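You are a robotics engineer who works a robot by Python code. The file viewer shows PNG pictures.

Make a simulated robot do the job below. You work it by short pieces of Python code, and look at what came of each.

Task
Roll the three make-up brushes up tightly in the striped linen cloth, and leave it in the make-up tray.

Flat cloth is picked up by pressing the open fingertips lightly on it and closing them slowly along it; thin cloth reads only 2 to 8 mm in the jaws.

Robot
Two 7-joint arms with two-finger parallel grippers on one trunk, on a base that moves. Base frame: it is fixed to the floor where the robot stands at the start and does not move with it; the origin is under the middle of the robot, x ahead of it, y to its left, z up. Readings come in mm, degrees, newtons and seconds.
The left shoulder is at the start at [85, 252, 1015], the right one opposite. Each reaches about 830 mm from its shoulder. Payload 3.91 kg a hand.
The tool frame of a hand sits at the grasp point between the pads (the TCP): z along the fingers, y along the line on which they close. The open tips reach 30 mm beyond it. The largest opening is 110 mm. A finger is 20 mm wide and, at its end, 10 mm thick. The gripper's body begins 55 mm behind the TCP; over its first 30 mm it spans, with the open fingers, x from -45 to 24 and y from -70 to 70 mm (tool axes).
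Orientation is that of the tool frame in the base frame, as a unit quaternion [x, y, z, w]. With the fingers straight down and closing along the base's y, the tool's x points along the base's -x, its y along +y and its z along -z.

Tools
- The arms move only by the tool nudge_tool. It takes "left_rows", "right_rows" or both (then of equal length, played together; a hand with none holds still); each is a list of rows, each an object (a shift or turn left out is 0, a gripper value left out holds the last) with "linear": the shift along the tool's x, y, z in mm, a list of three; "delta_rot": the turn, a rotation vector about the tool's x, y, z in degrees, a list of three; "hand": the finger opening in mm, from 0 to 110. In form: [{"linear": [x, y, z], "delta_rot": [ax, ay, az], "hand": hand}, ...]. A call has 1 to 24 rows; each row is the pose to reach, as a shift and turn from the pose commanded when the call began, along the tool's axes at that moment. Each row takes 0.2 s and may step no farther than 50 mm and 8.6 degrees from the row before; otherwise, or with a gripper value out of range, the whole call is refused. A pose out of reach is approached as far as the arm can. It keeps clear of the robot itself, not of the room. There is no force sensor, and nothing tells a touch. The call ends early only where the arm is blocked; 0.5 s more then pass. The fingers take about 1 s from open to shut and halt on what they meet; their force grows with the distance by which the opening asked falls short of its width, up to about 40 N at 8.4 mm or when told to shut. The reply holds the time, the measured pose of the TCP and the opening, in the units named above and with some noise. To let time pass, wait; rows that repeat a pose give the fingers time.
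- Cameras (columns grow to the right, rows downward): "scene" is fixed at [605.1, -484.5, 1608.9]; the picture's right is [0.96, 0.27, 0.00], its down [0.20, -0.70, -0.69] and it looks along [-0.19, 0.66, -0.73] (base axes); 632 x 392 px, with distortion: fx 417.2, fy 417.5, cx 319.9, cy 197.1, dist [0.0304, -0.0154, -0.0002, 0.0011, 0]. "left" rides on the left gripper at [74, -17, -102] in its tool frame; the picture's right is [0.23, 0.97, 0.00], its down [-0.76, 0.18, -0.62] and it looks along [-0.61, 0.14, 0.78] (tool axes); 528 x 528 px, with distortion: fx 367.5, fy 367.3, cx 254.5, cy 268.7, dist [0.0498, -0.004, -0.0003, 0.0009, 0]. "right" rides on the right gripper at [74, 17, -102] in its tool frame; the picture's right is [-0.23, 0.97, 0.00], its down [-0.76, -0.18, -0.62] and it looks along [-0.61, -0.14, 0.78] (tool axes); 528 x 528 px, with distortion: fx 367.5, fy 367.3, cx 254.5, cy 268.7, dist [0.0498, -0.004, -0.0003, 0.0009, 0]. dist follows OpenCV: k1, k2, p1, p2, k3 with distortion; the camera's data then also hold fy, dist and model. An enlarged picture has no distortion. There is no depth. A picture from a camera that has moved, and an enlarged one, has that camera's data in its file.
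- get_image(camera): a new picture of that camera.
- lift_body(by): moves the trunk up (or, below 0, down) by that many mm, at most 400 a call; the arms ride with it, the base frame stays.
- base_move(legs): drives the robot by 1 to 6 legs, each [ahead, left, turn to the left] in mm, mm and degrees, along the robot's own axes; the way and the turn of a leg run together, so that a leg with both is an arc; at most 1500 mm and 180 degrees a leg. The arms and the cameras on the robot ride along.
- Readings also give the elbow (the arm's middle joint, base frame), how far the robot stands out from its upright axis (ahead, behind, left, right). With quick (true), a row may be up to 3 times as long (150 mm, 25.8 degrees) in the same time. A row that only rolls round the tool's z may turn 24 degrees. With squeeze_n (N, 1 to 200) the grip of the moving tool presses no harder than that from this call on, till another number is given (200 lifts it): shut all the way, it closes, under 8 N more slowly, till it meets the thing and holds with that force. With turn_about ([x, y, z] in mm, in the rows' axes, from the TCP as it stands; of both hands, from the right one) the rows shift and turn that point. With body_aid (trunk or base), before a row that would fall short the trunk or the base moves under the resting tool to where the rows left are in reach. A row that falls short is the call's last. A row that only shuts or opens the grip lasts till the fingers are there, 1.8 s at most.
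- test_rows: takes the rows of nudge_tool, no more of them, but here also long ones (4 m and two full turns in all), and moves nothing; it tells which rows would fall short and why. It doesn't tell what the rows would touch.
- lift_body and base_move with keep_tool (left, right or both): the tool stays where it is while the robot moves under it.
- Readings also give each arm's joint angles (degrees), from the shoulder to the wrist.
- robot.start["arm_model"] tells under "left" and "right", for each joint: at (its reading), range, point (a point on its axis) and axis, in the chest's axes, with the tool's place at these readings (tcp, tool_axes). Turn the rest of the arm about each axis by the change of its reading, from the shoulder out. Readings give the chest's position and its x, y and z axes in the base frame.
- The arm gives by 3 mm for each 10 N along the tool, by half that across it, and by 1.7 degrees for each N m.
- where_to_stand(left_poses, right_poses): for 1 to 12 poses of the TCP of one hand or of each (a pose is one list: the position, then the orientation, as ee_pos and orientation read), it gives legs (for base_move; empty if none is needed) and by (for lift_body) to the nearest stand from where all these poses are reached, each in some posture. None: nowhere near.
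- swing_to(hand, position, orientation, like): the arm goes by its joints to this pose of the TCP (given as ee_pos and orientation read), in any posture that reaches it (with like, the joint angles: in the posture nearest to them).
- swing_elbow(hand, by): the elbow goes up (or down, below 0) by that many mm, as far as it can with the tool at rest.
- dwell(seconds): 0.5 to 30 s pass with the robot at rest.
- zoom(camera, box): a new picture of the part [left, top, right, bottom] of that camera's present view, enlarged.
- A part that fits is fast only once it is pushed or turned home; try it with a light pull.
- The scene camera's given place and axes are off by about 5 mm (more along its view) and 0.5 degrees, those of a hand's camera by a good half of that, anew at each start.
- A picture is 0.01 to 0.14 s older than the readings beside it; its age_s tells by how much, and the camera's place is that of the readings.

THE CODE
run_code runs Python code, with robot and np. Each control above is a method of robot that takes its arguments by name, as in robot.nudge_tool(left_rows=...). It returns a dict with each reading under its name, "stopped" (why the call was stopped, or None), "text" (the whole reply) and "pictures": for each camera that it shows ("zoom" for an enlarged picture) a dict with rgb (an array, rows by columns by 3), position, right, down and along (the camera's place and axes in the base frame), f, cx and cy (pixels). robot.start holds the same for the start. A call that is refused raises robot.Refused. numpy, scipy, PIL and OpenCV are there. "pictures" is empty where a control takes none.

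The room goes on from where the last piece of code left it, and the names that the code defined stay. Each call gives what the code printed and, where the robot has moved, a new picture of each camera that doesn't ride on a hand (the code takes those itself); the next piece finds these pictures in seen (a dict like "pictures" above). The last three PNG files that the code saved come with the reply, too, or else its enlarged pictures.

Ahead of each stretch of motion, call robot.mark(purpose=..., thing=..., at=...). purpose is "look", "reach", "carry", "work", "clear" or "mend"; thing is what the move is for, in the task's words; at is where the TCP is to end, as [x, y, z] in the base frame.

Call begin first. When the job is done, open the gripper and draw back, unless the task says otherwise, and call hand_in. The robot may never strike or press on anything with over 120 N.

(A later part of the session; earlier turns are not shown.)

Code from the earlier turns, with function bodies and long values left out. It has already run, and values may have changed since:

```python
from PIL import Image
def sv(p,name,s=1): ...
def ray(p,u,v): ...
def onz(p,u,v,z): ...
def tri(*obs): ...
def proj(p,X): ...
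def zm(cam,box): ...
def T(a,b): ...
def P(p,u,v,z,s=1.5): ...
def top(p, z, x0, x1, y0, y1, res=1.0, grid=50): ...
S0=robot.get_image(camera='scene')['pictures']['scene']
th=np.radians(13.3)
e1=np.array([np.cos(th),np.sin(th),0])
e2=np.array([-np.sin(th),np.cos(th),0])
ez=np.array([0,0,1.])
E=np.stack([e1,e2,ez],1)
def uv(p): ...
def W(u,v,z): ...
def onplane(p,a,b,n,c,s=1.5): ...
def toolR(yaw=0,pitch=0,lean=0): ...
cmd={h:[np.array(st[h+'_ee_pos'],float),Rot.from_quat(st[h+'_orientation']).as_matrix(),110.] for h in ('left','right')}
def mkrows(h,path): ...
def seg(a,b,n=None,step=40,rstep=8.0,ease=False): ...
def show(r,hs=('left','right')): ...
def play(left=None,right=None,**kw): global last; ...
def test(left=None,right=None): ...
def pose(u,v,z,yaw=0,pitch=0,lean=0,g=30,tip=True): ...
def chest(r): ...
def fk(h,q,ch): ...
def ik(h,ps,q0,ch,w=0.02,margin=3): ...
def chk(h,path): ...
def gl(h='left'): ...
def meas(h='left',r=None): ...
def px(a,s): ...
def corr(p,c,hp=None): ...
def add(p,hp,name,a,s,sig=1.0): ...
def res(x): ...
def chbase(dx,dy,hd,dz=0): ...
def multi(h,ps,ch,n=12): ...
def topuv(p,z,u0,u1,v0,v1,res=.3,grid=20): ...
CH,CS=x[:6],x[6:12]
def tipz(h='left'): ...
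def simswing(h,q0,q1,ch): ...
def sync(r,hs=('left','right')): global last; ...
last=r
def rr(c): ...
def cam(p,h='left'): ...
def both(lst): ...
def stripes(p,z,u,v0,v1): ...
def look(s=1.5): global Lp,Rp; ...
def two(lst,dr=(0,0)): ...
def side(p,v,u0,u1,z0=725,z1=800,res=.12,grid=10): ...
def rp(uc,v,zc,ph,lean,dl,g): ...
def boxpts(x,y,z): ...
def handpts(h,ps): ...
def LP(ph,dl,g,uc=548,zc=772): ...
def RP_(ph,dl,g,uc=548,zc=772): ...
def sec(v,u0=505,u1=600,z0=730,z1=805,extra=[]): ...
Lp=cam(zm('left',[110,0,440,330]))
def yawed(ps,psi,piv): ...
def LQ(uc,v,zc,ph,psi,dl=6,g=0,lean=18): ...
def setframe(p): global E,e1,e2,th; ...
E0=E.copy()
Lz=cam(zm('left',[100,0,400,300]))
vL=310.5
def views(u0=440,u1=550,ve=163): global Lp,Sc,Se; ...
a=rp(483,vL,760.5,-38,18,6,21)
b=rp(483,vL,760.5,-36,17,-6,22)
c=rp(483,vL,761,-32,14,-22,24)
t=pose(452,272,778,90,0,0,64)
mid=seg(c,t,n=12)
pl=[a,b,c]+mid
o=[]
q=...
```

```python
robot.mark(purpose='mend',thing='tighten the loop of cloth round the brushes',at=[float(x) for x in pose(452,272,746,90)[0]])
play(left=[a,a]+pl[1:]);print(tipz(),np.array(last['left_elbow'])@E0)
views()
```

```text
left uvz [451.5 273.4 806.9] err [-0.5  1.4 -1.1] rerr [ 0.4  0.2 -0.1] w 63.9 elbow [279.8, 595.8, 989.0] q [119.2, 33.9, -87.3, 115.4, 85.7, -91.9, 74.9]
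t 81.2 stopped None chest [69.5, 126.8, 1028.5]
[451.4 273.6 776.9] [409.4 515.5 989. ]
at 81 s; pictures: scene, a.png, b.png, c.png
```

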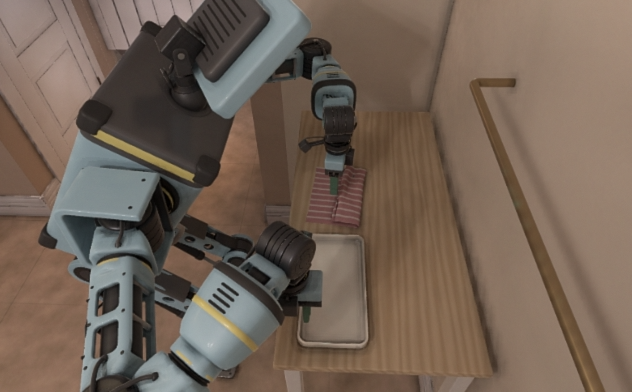

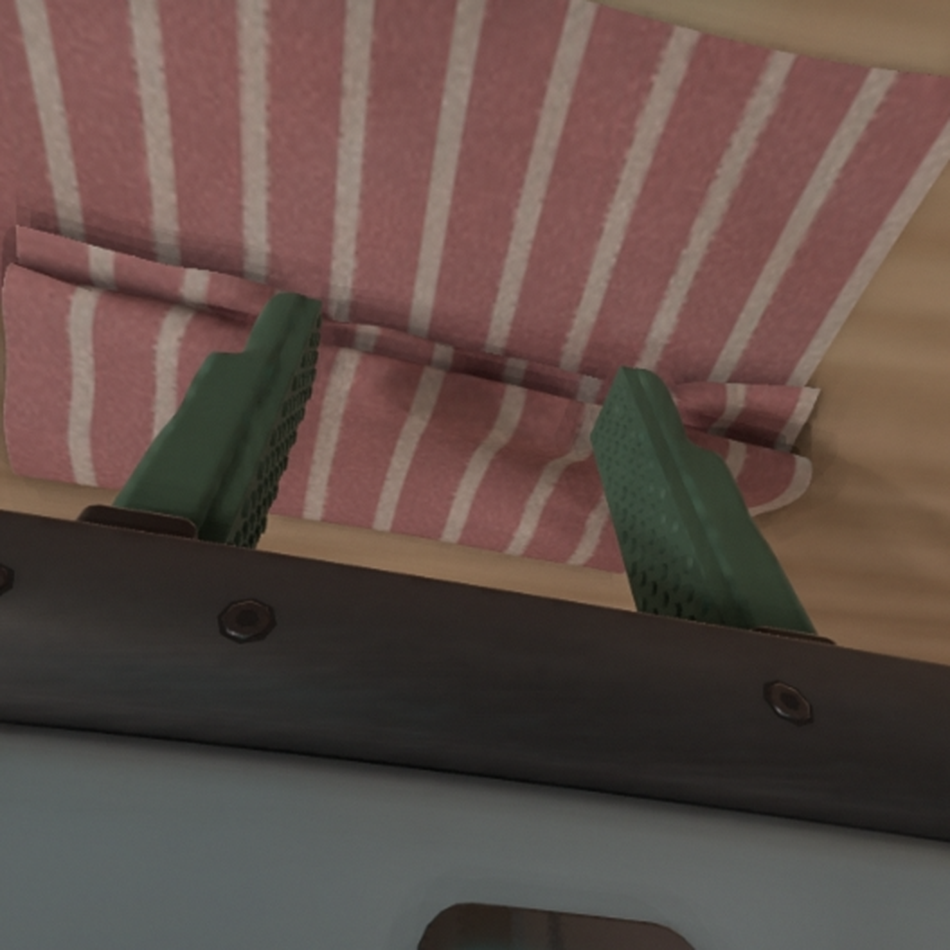

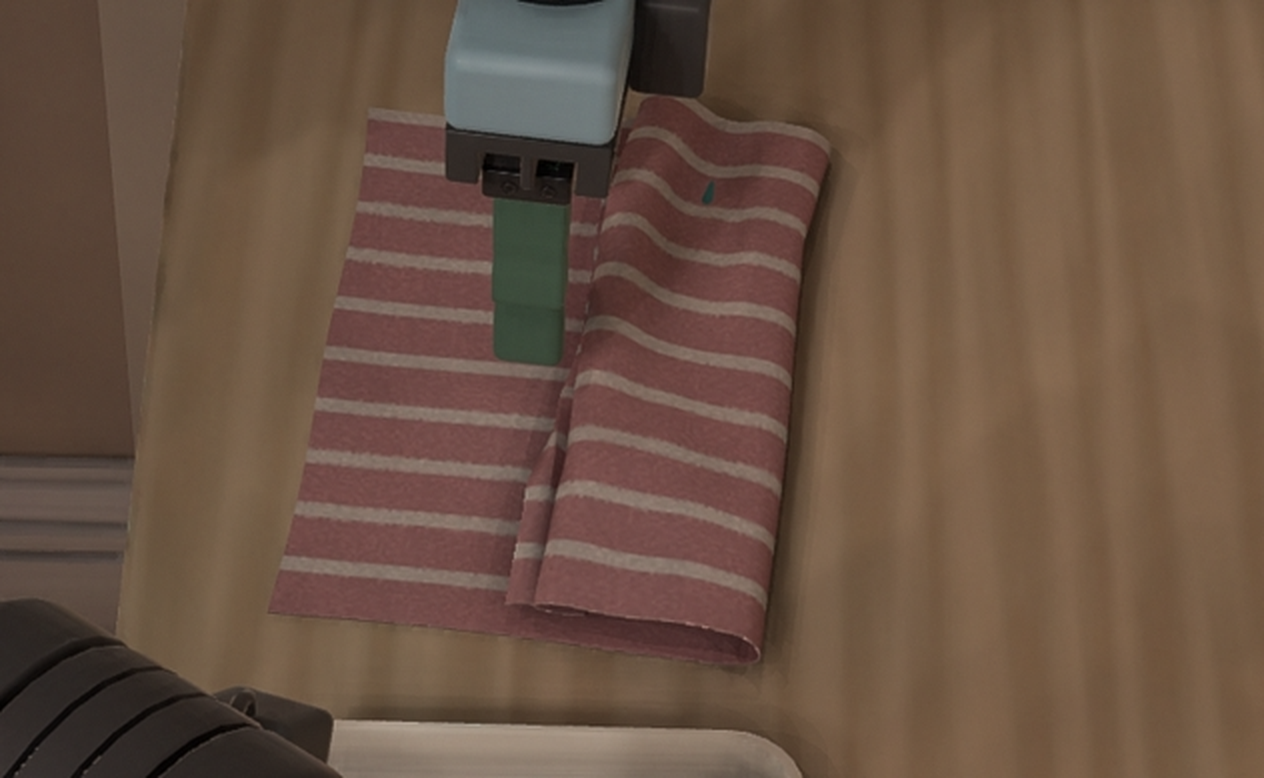

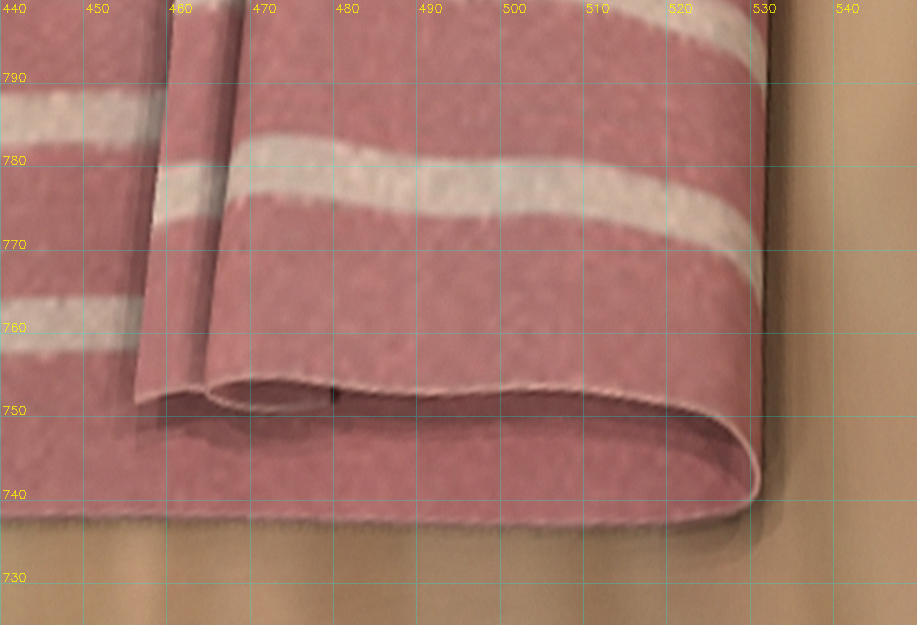

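```python
def F(u,z,v=272,g=64,pt=0): return pose(u,v,z,90,pt,0,g)
pl=[F(452,762),F(453,749),F(457,746),F(464,746,271),F(472,746,269),F(480,746,267.5),F(487,746,266)]
play(left=pl);print(tipz())
views(460,570)
```

```text
left uvz [485.3 268.1 775. ] err [-1.7  2.1 -1. ] rerr [ 0.4  0.2 -0.1] w 63.9 elbow [291.1, 581.0, 976.2] q [116.9, 30.4, -89.5, 106.4, 82.6, -88.9, 69.6]
t 83.1 stopped None chest [69.4, 126.8, 1029.0]
[485.2 268.2 745. ]
at 83 s; pictures: scene, a.png, b.png, c.png
```

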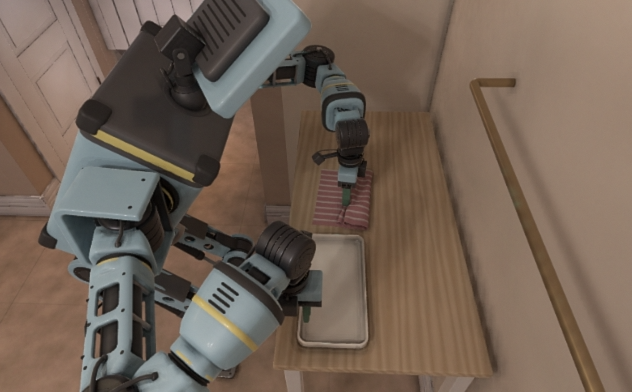

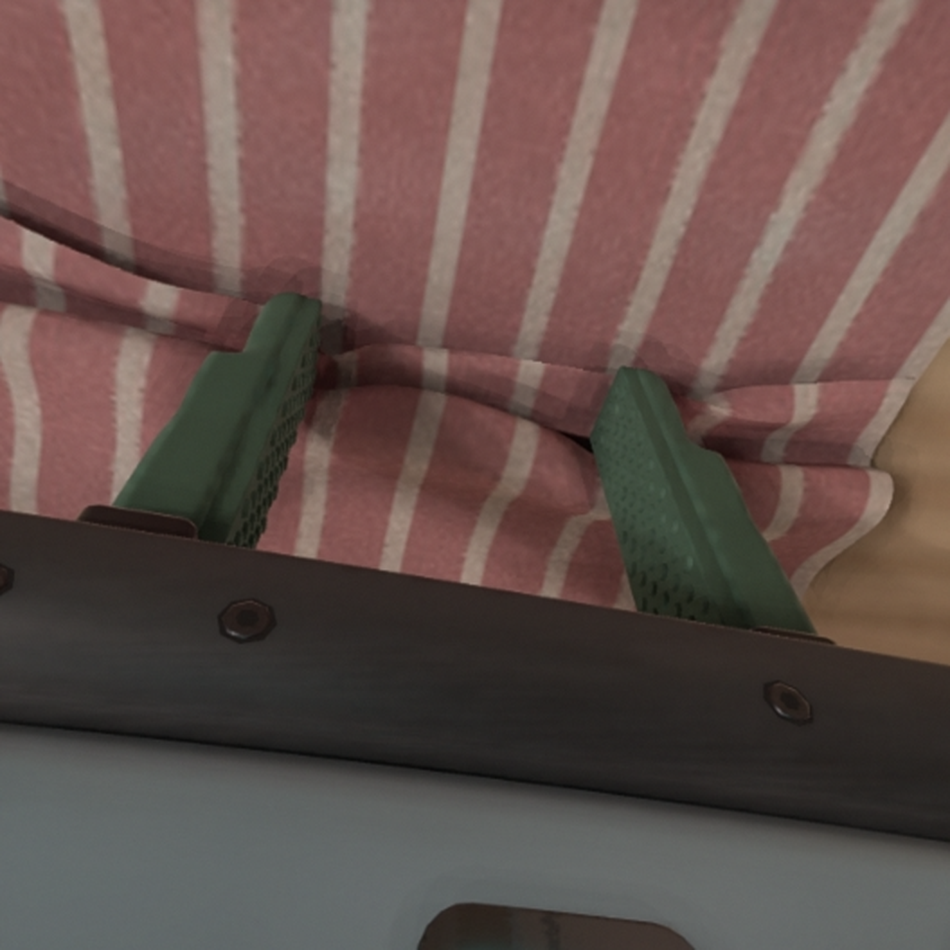

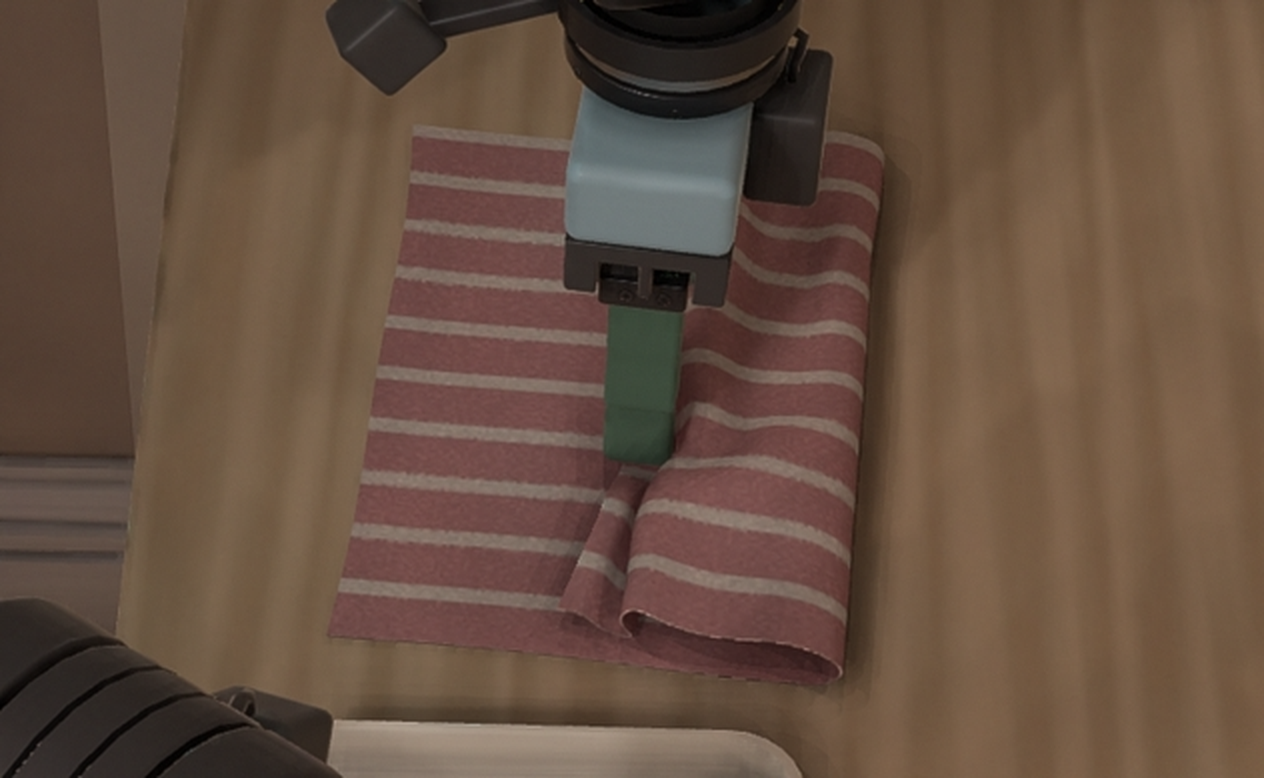

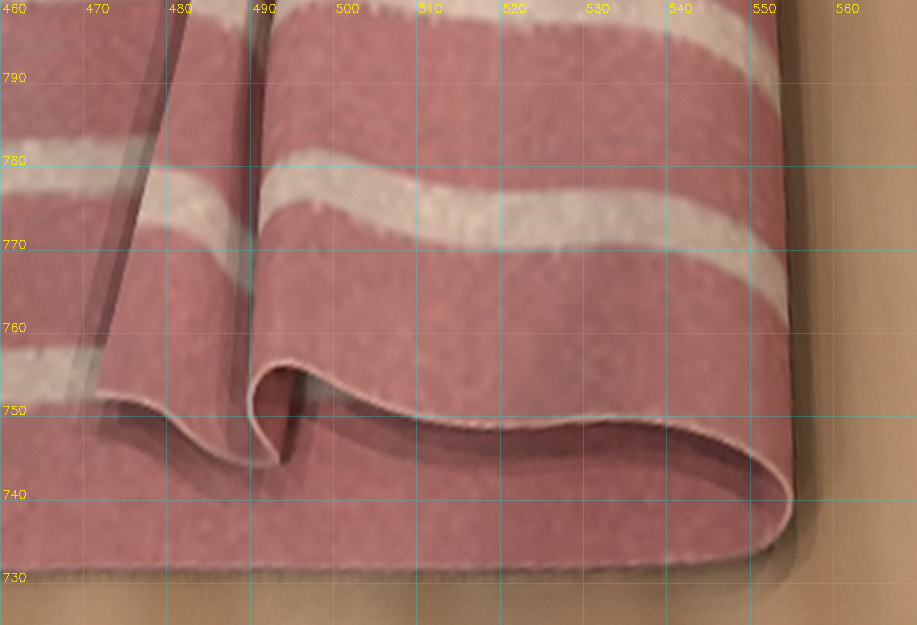

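```python
a=F(483,756,267);b=F(478,772,267);t=pose(460,266,765,0,-6,0,30)
pl=[a,b]+seg(b,t,n=11)
for i,ps in enumerate(pl[2:]): ps[0]=ps[0]+np.array([0,0,6*np.sin(np.pi*(i+1)/11)])
print(chk('left',pl))
robot.mark(purpose='mend',thing='tighten the loop of cloth round the brushes',at=[float(x) for x in pose(460,266,742,0,-6)[0]])
play(left=pl);print(tipz(),np.array(last['left_elbow'])@E0)
def views(u0=440,u1=550,ve=163):
    global Lp,Sc,Se
    Lp=cam(gl());sv(Lp,'a.png',1.8)
    Sc=corr(zm('scene',[290,155,400,240]),CS)
    Image.fromarray(np.hstack([topuv(Sc,745,380,620,130,410,.35,20),topuv(Lp,745,420,620,130,410,.35,20)])).save('b.png')
    q=proj(corr(S0,CS),np.array([W(u0,ve,725),W(u1,ve,725),W(u0,ve,800),W(u1,ve,800)]))
    Se=corr(zm('scene',[int(q[:,0].min()-1),int(q[:,1].min()-1),int(q[:,0].max()+2),int(q[:,1].max()+2)]),CS)
    Image.fromarray(side(Se,ve,u0,u1,725,800)).save('c.png')
views(460,570,157)
```

```text
(13, [np.float64(16.763054614240207), np.float64(8.196085121254402)])
left uvz [456.8 266.8 792.9] err [-0.   0.8 -1.9] rerr [ 0.2 -0.2 -0.1] w 31.0 elbow [280.2, 595.2, 1000.9] q [121.7, 33.8, -93.2, 118.4, 79.3, -85.8, -11.4]
t 86.2 stopped None chest [68.5, 125.5, 1030.4]
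[460.1 266.9 763.1] [ 409.6  514.8 1000.9]
at 86 s; pictures: scene, a.png, b.png, c.png
```

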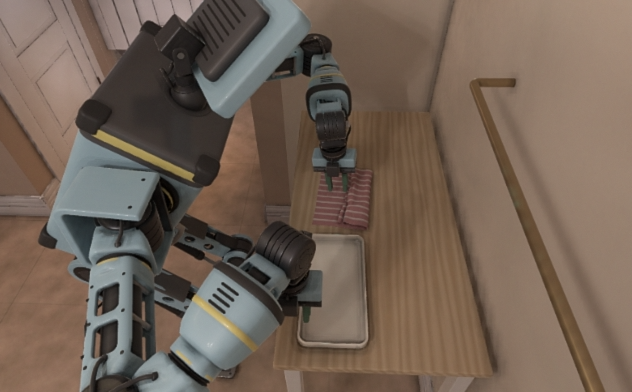

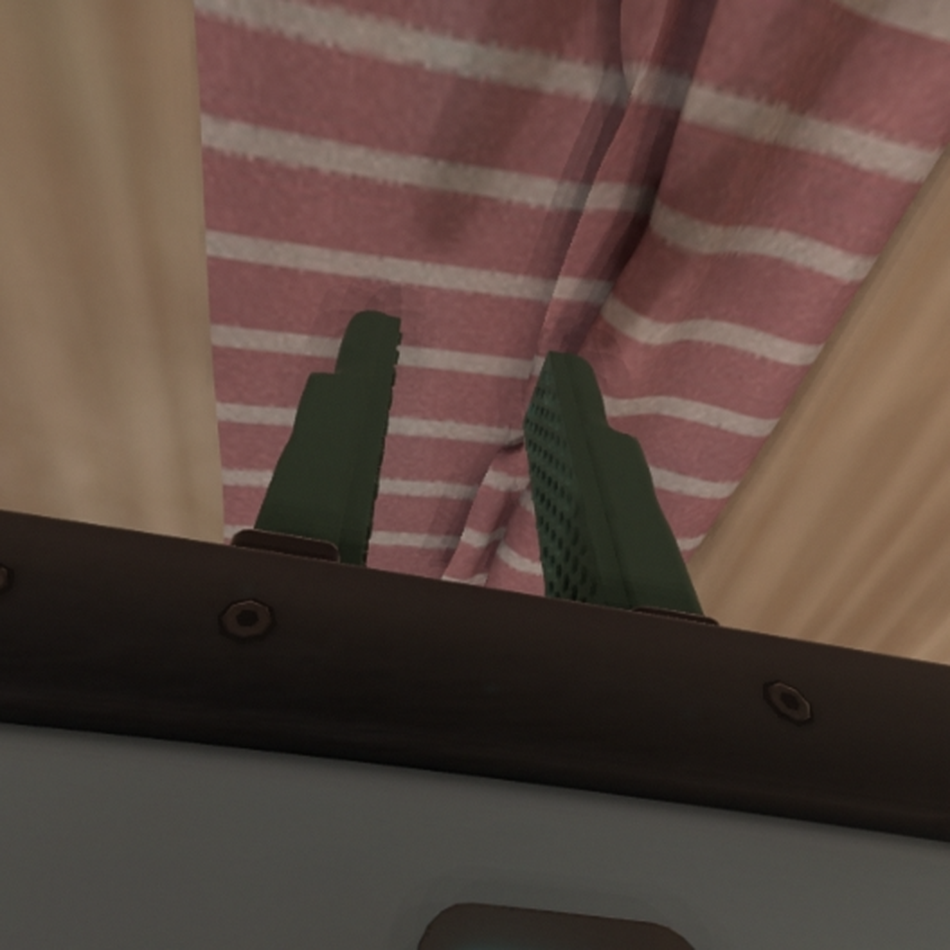

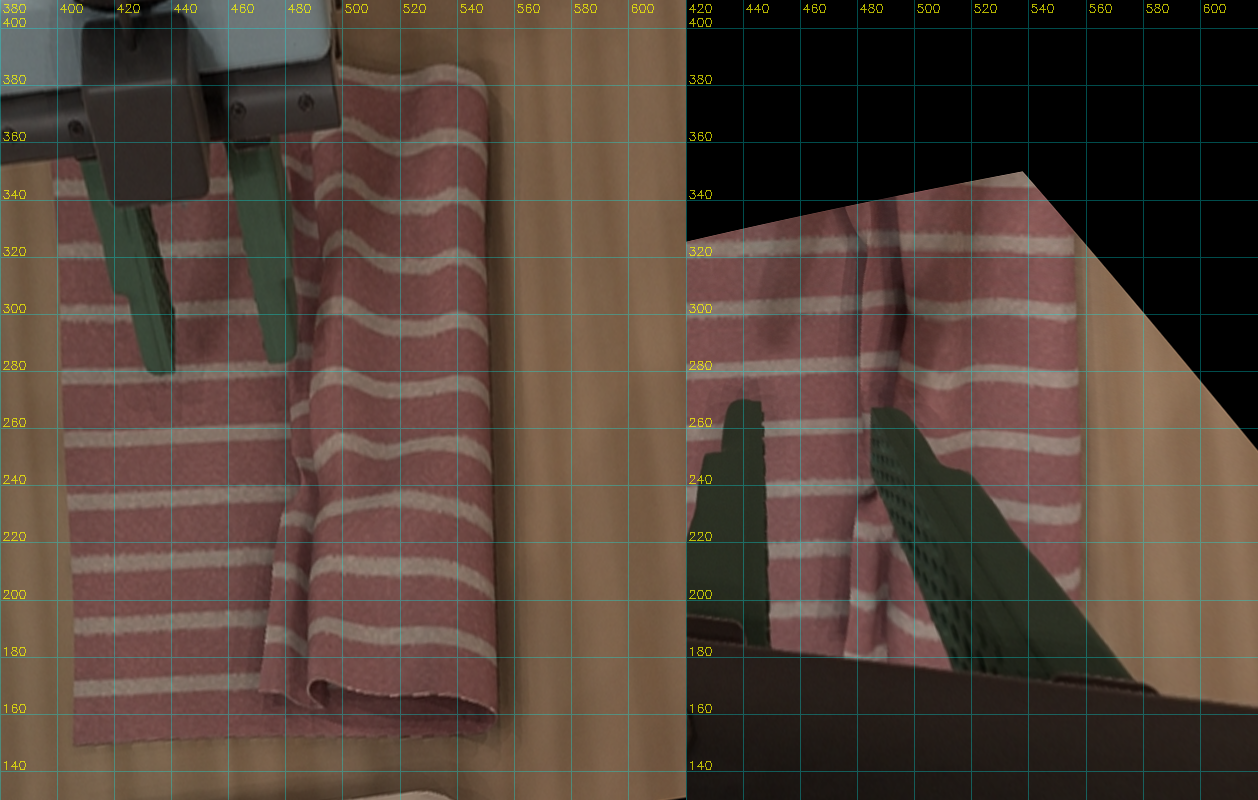

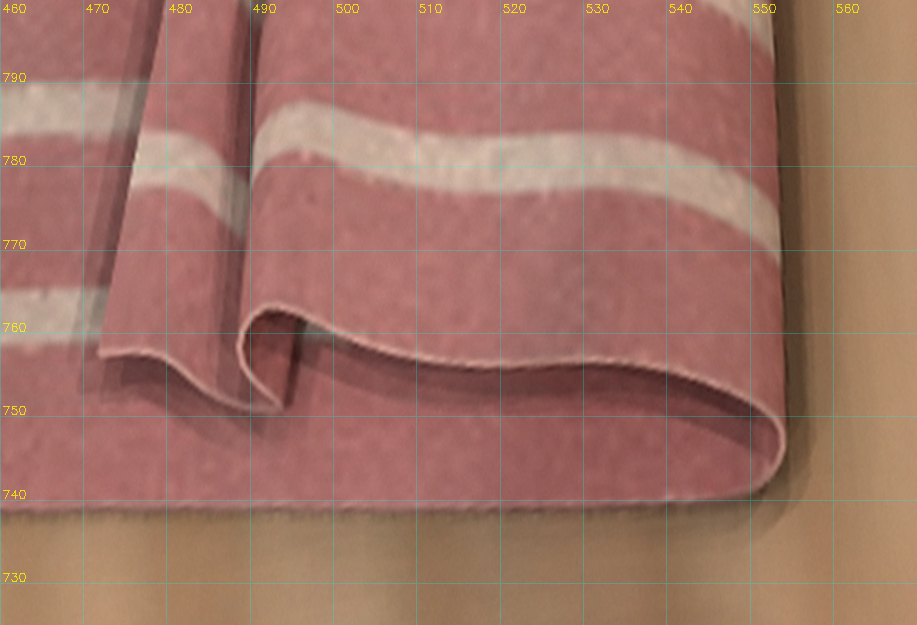

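```python
Pf=W(449,265,740); setframe(-5); uf,vc,_=uv(Pf); print(uf,vc)
def spread(w,press=1.3,h=3.9):
    s=h/(w+8); ph=-np.degrees(np.arcsin(s))
    return pose(uf+w/2,vc,740.4-press+(w/2+8)*s,0,ph,0,w)
a=spread(28);a2=[a[0]+np.array([0,0,5]),a[1],28]
pl=[a2,a]+[spread(w) for w in range(32,69,4)]
play(left=pl,squeeze_n=15);print(tipz())
views(480,590,138)
```

```text
457.97484795773676 249.16869514063745
left uvz [489.4 251.4 773. ] err [-1.   2.2  1.8] rerr [0.1 0.3 0.1] w 67.8 elbow [288.3, 586.5, 986.5] q [119.3, 31.4, -93.2, 109.8, 81.0, -85.2, -15.4]
t 88.8 stopped None chest [68.1, 125.4, 1030.4]
[490.8 251.5 743. ]
at 89 s; pictures: scene, a.png, b.png, c.png
```

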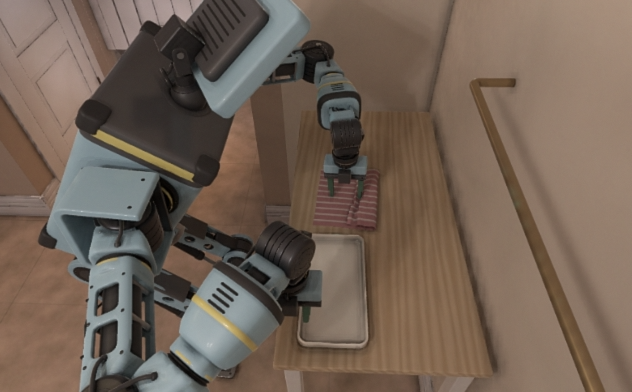

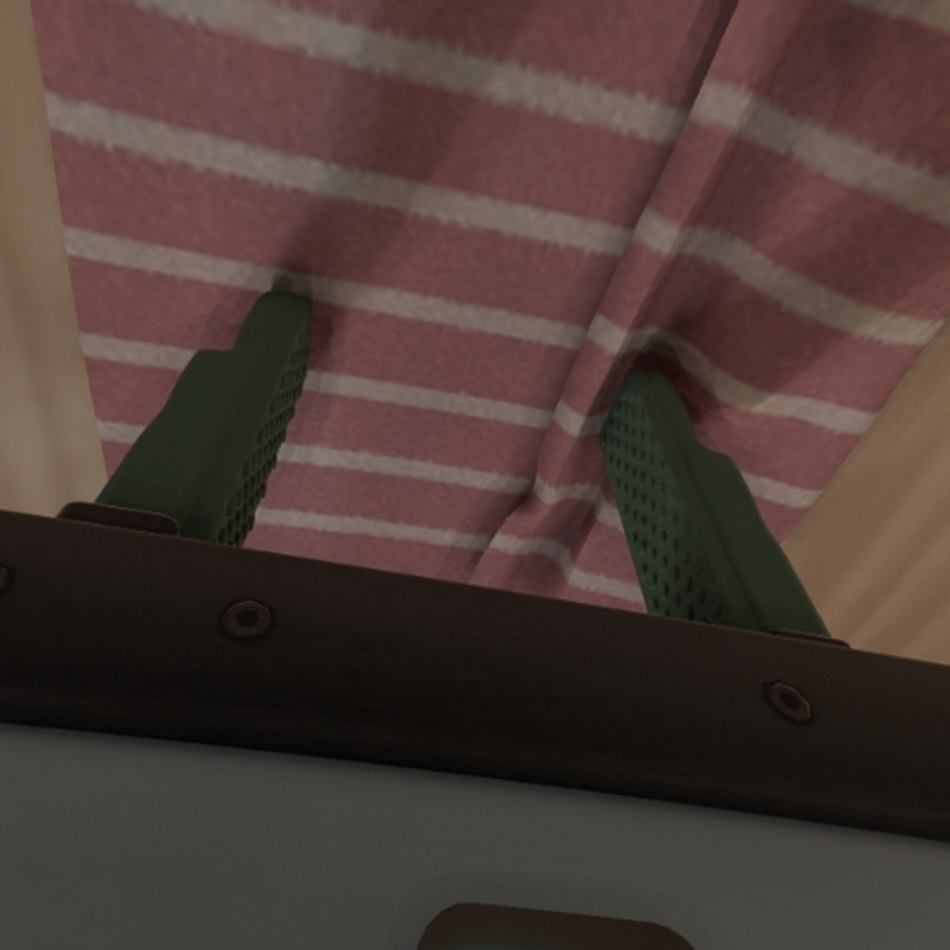

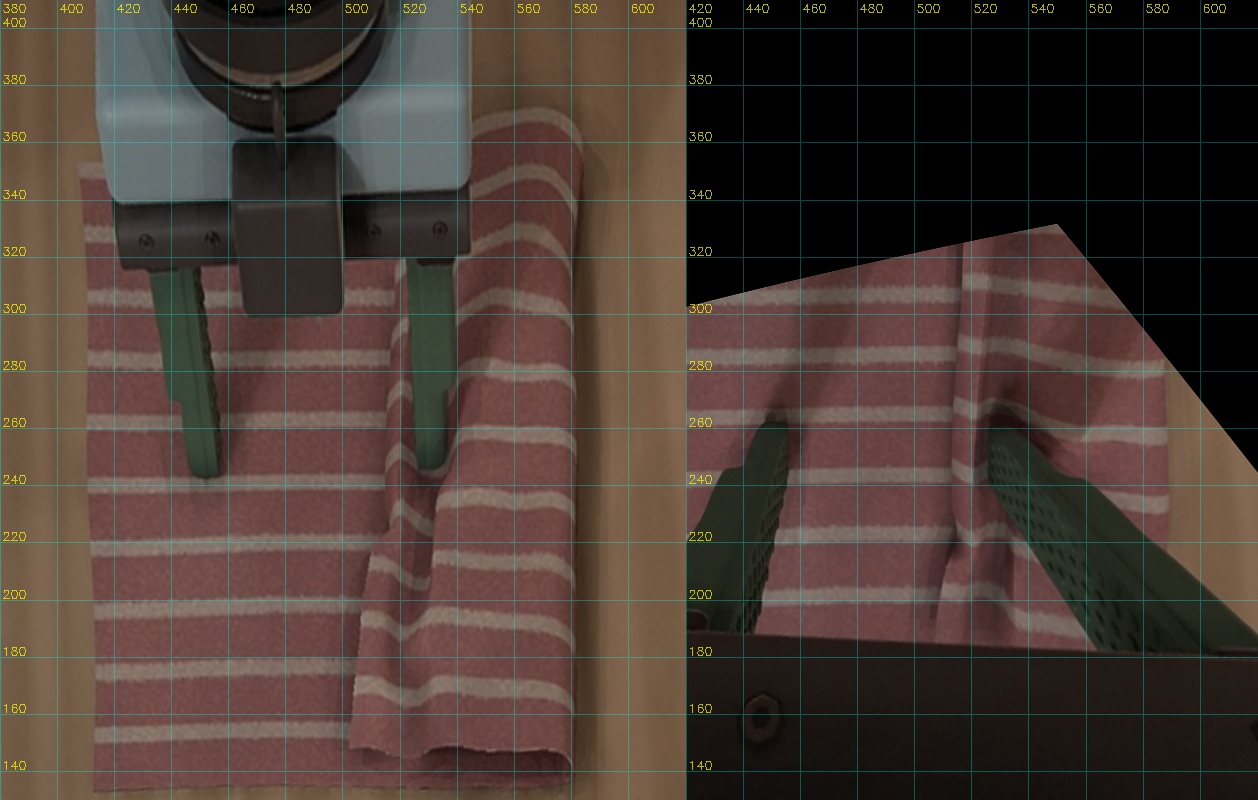

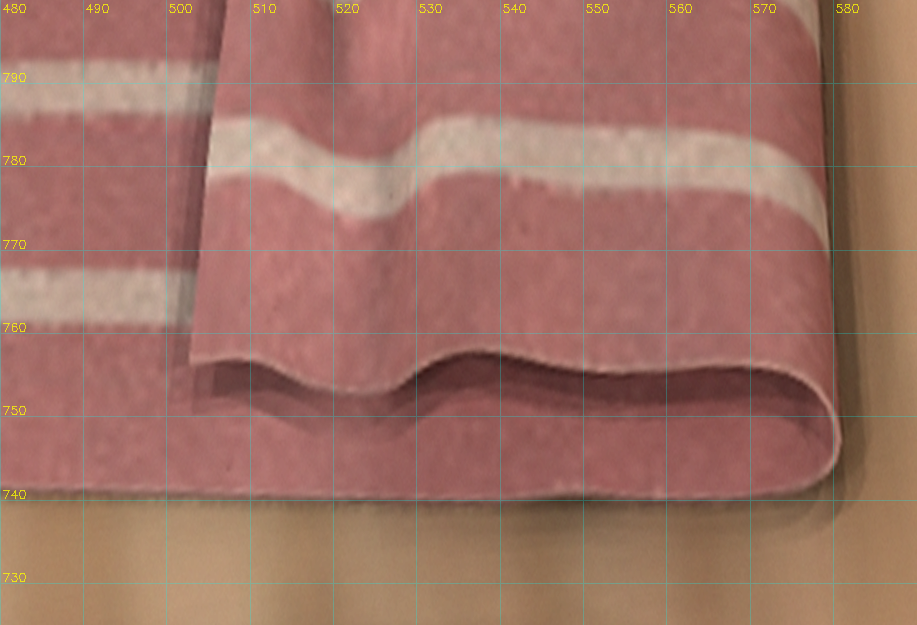

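```python
pl=[spread(w) for w in range(72,85,4)]
play(left=pl);print(tipz())
views(490,600,138)
```

```text
left uvz [496.8 251.4 773.4] err [-1.9  2.2  2.2] rerr [0.1 0.2 0.1] w 83.7 elbow [290.9, 584.1, 986.8] q [119.2, 31.0, -93.0, 107.8, 81.6, -85.3, -16.9]
t 89.9 stopped None chest [68.2, 125.4, 1030.4]
[497.9 251.5 743.4]
at 90 s; pictures: scene, a.png, b.png, c.png
```

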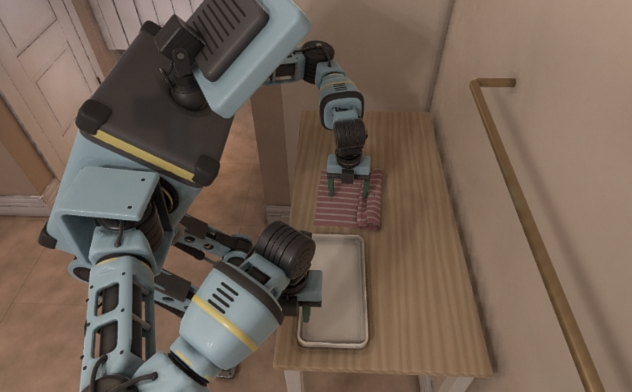

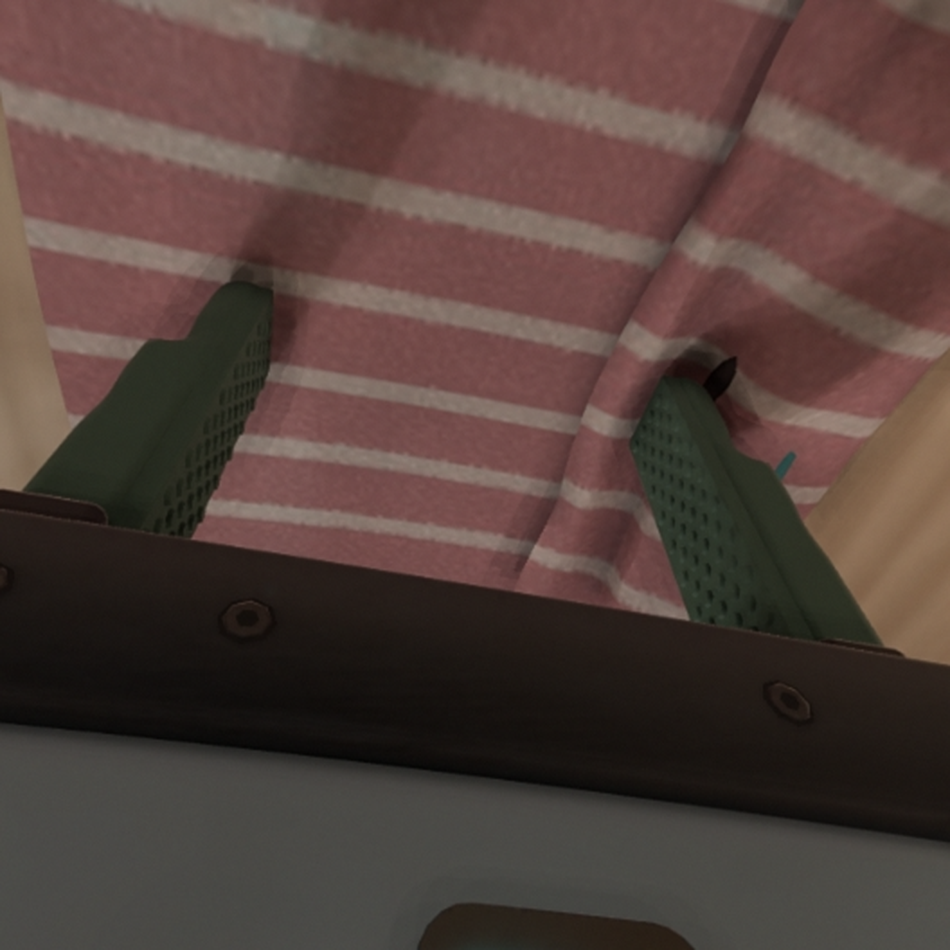

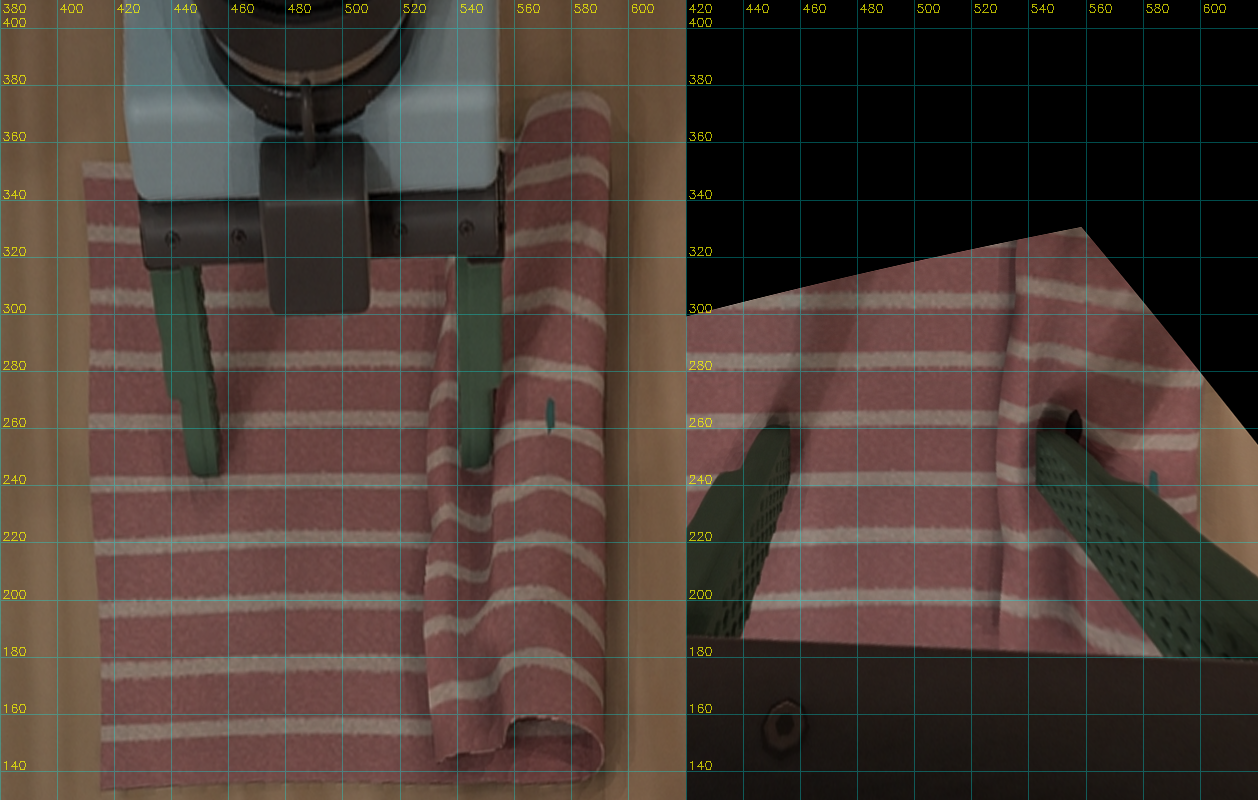

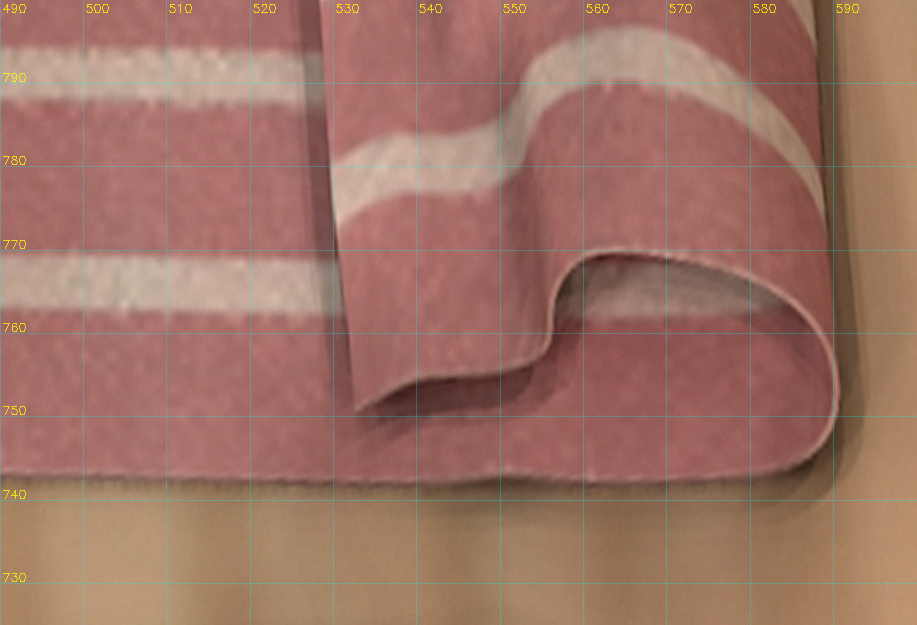

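```python
vc=248
pl=[pose(497,vc,750,0,-2,0,80),pose(500,vc,766,0,-1,0,72),pose(522,vc,777,0,1,0,62),pose(552,vc,778,0,3,0,56),pose(569,vc,773,0,3,0,54),pose(571,vc,760,0,3,0,54),pose(571,vc,749,0,3,0,54),pose(571,vc,743.5,0,3,0,54)]
print(chk('left',pl))
robot.mark(purpose='reach',thing='bundle of cloth and brushes',at=[float(x) for x in pl[-1][0]])
play(left=pl);print(tipz())
views(500,610,136)
```

```text
(8, [np.float64(31.061452177767052), np.float64(2.0000000000000013)])
left uvz [571.6 250.3 772.4] err [-0.9  2.3 -1.1] rerr [ 0.3 -0.  -0. ] w 53.6 elbow [317.5, 545.6, 989.4] q [120.1, 22.7, -92.6, 84.5, 88.5, -87.1, -32.5]
t 92.2 stopped None chest [68.8, 126.4, 1028.1]
[570.1 250.5 742.4]
at 92 s; pictures: scene, a.png, b.png, c.png
```

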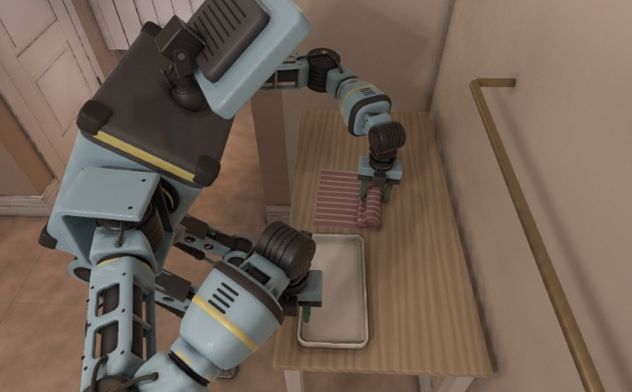

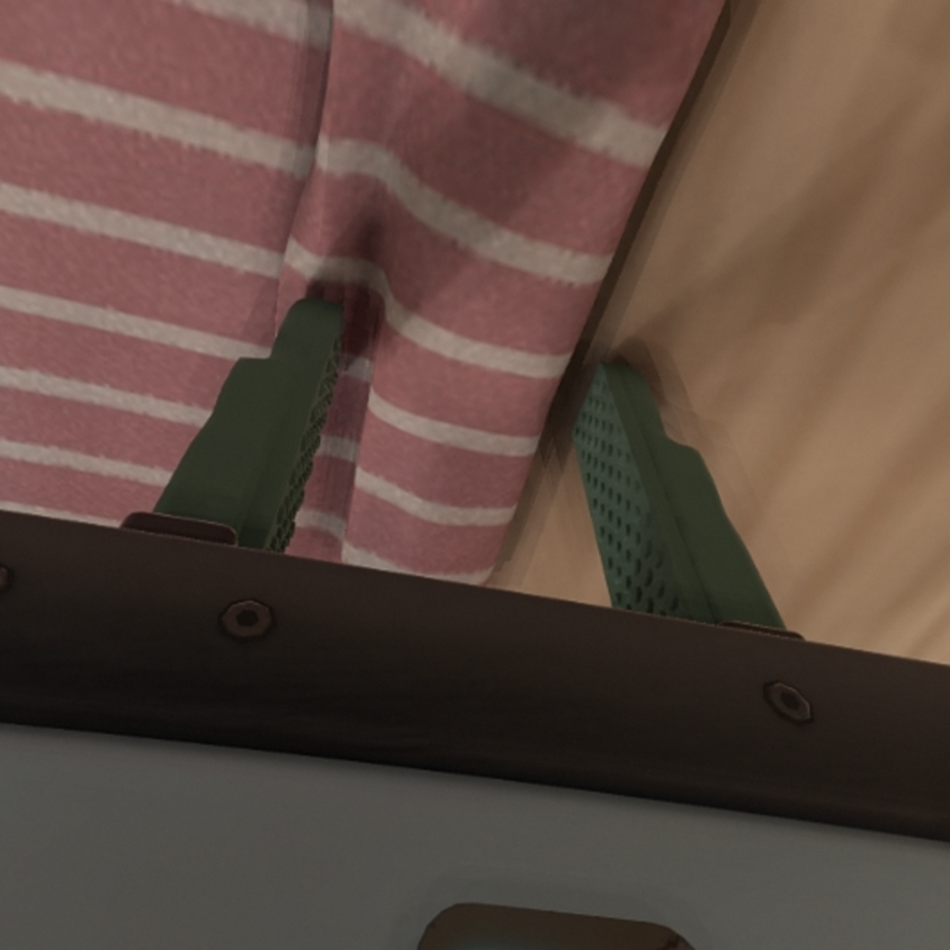

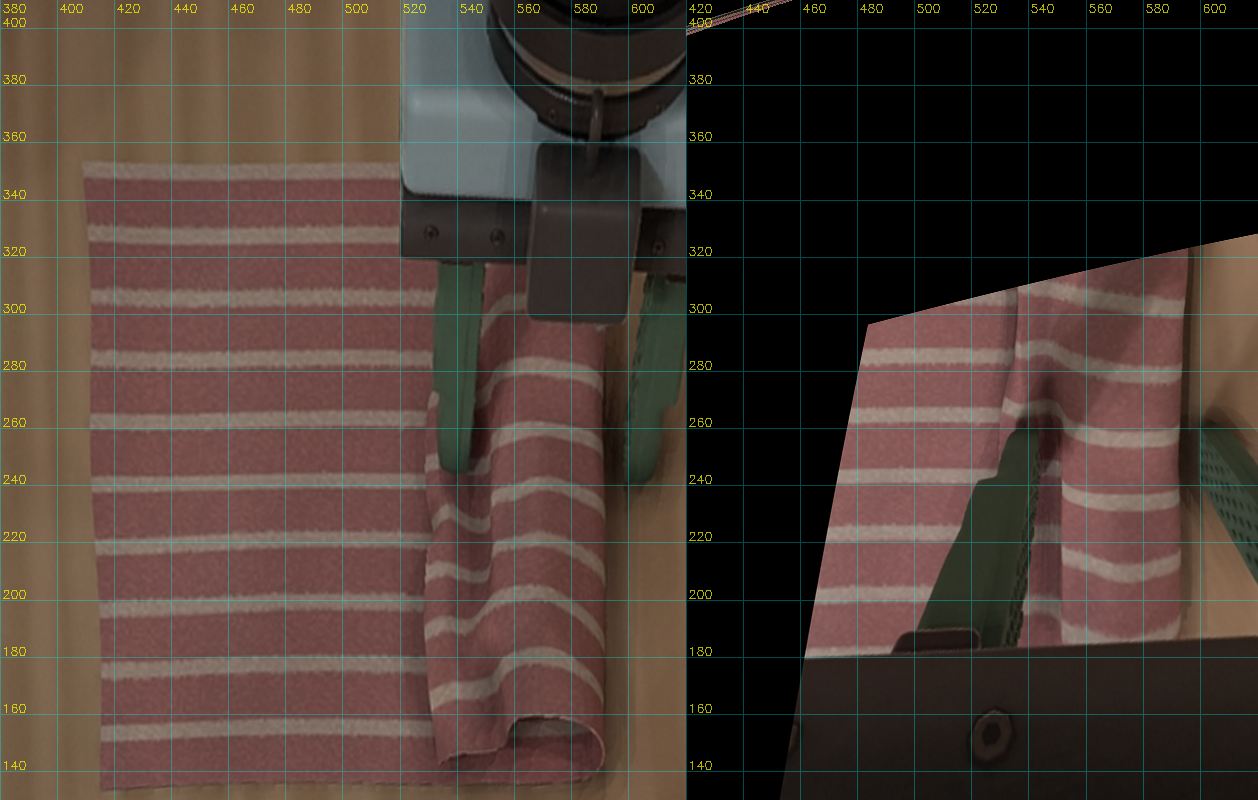

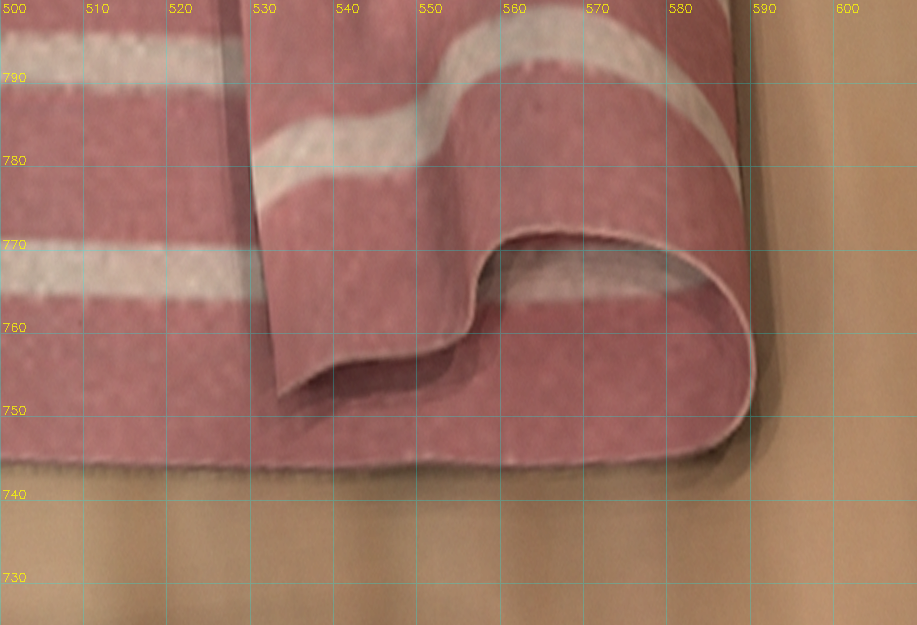

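```python
robot.mark(purpose='work',thing='roll the brushes up in the striped linen cloth',at=[float(x) for x in pose(560,vc,765,0,-58)[0]])
pl=[pose(573,vc,745,0,3,0,47),pose(572.5,vc,744.5,0,3,0,41),pose(571,vc,744,0,3,0,35),pose(570,vc,744,0,3,0,0),pose(570,vc,744,0,3,0,0)]
play(left=pl,squeeze_n=5);print(tipz())
views(500,610,140)
```

```text
left uvz [571.4 249.7 774.5] err [-0.1  1.7  0.5] rerr [ 0.1 -0.  -0. ] w 37.6 elbow [316.4, 544.2, 989.1] q [120.1, 22.8, -92.4, 84.8, 88.5, -87.2, -32.3]
t 93.6 stopped None chest [68.8, 126.4, 1028.0]
[569.9 249.8 744.5]
at 98 s; pictures: scene, a.png, b.png, c.png
```

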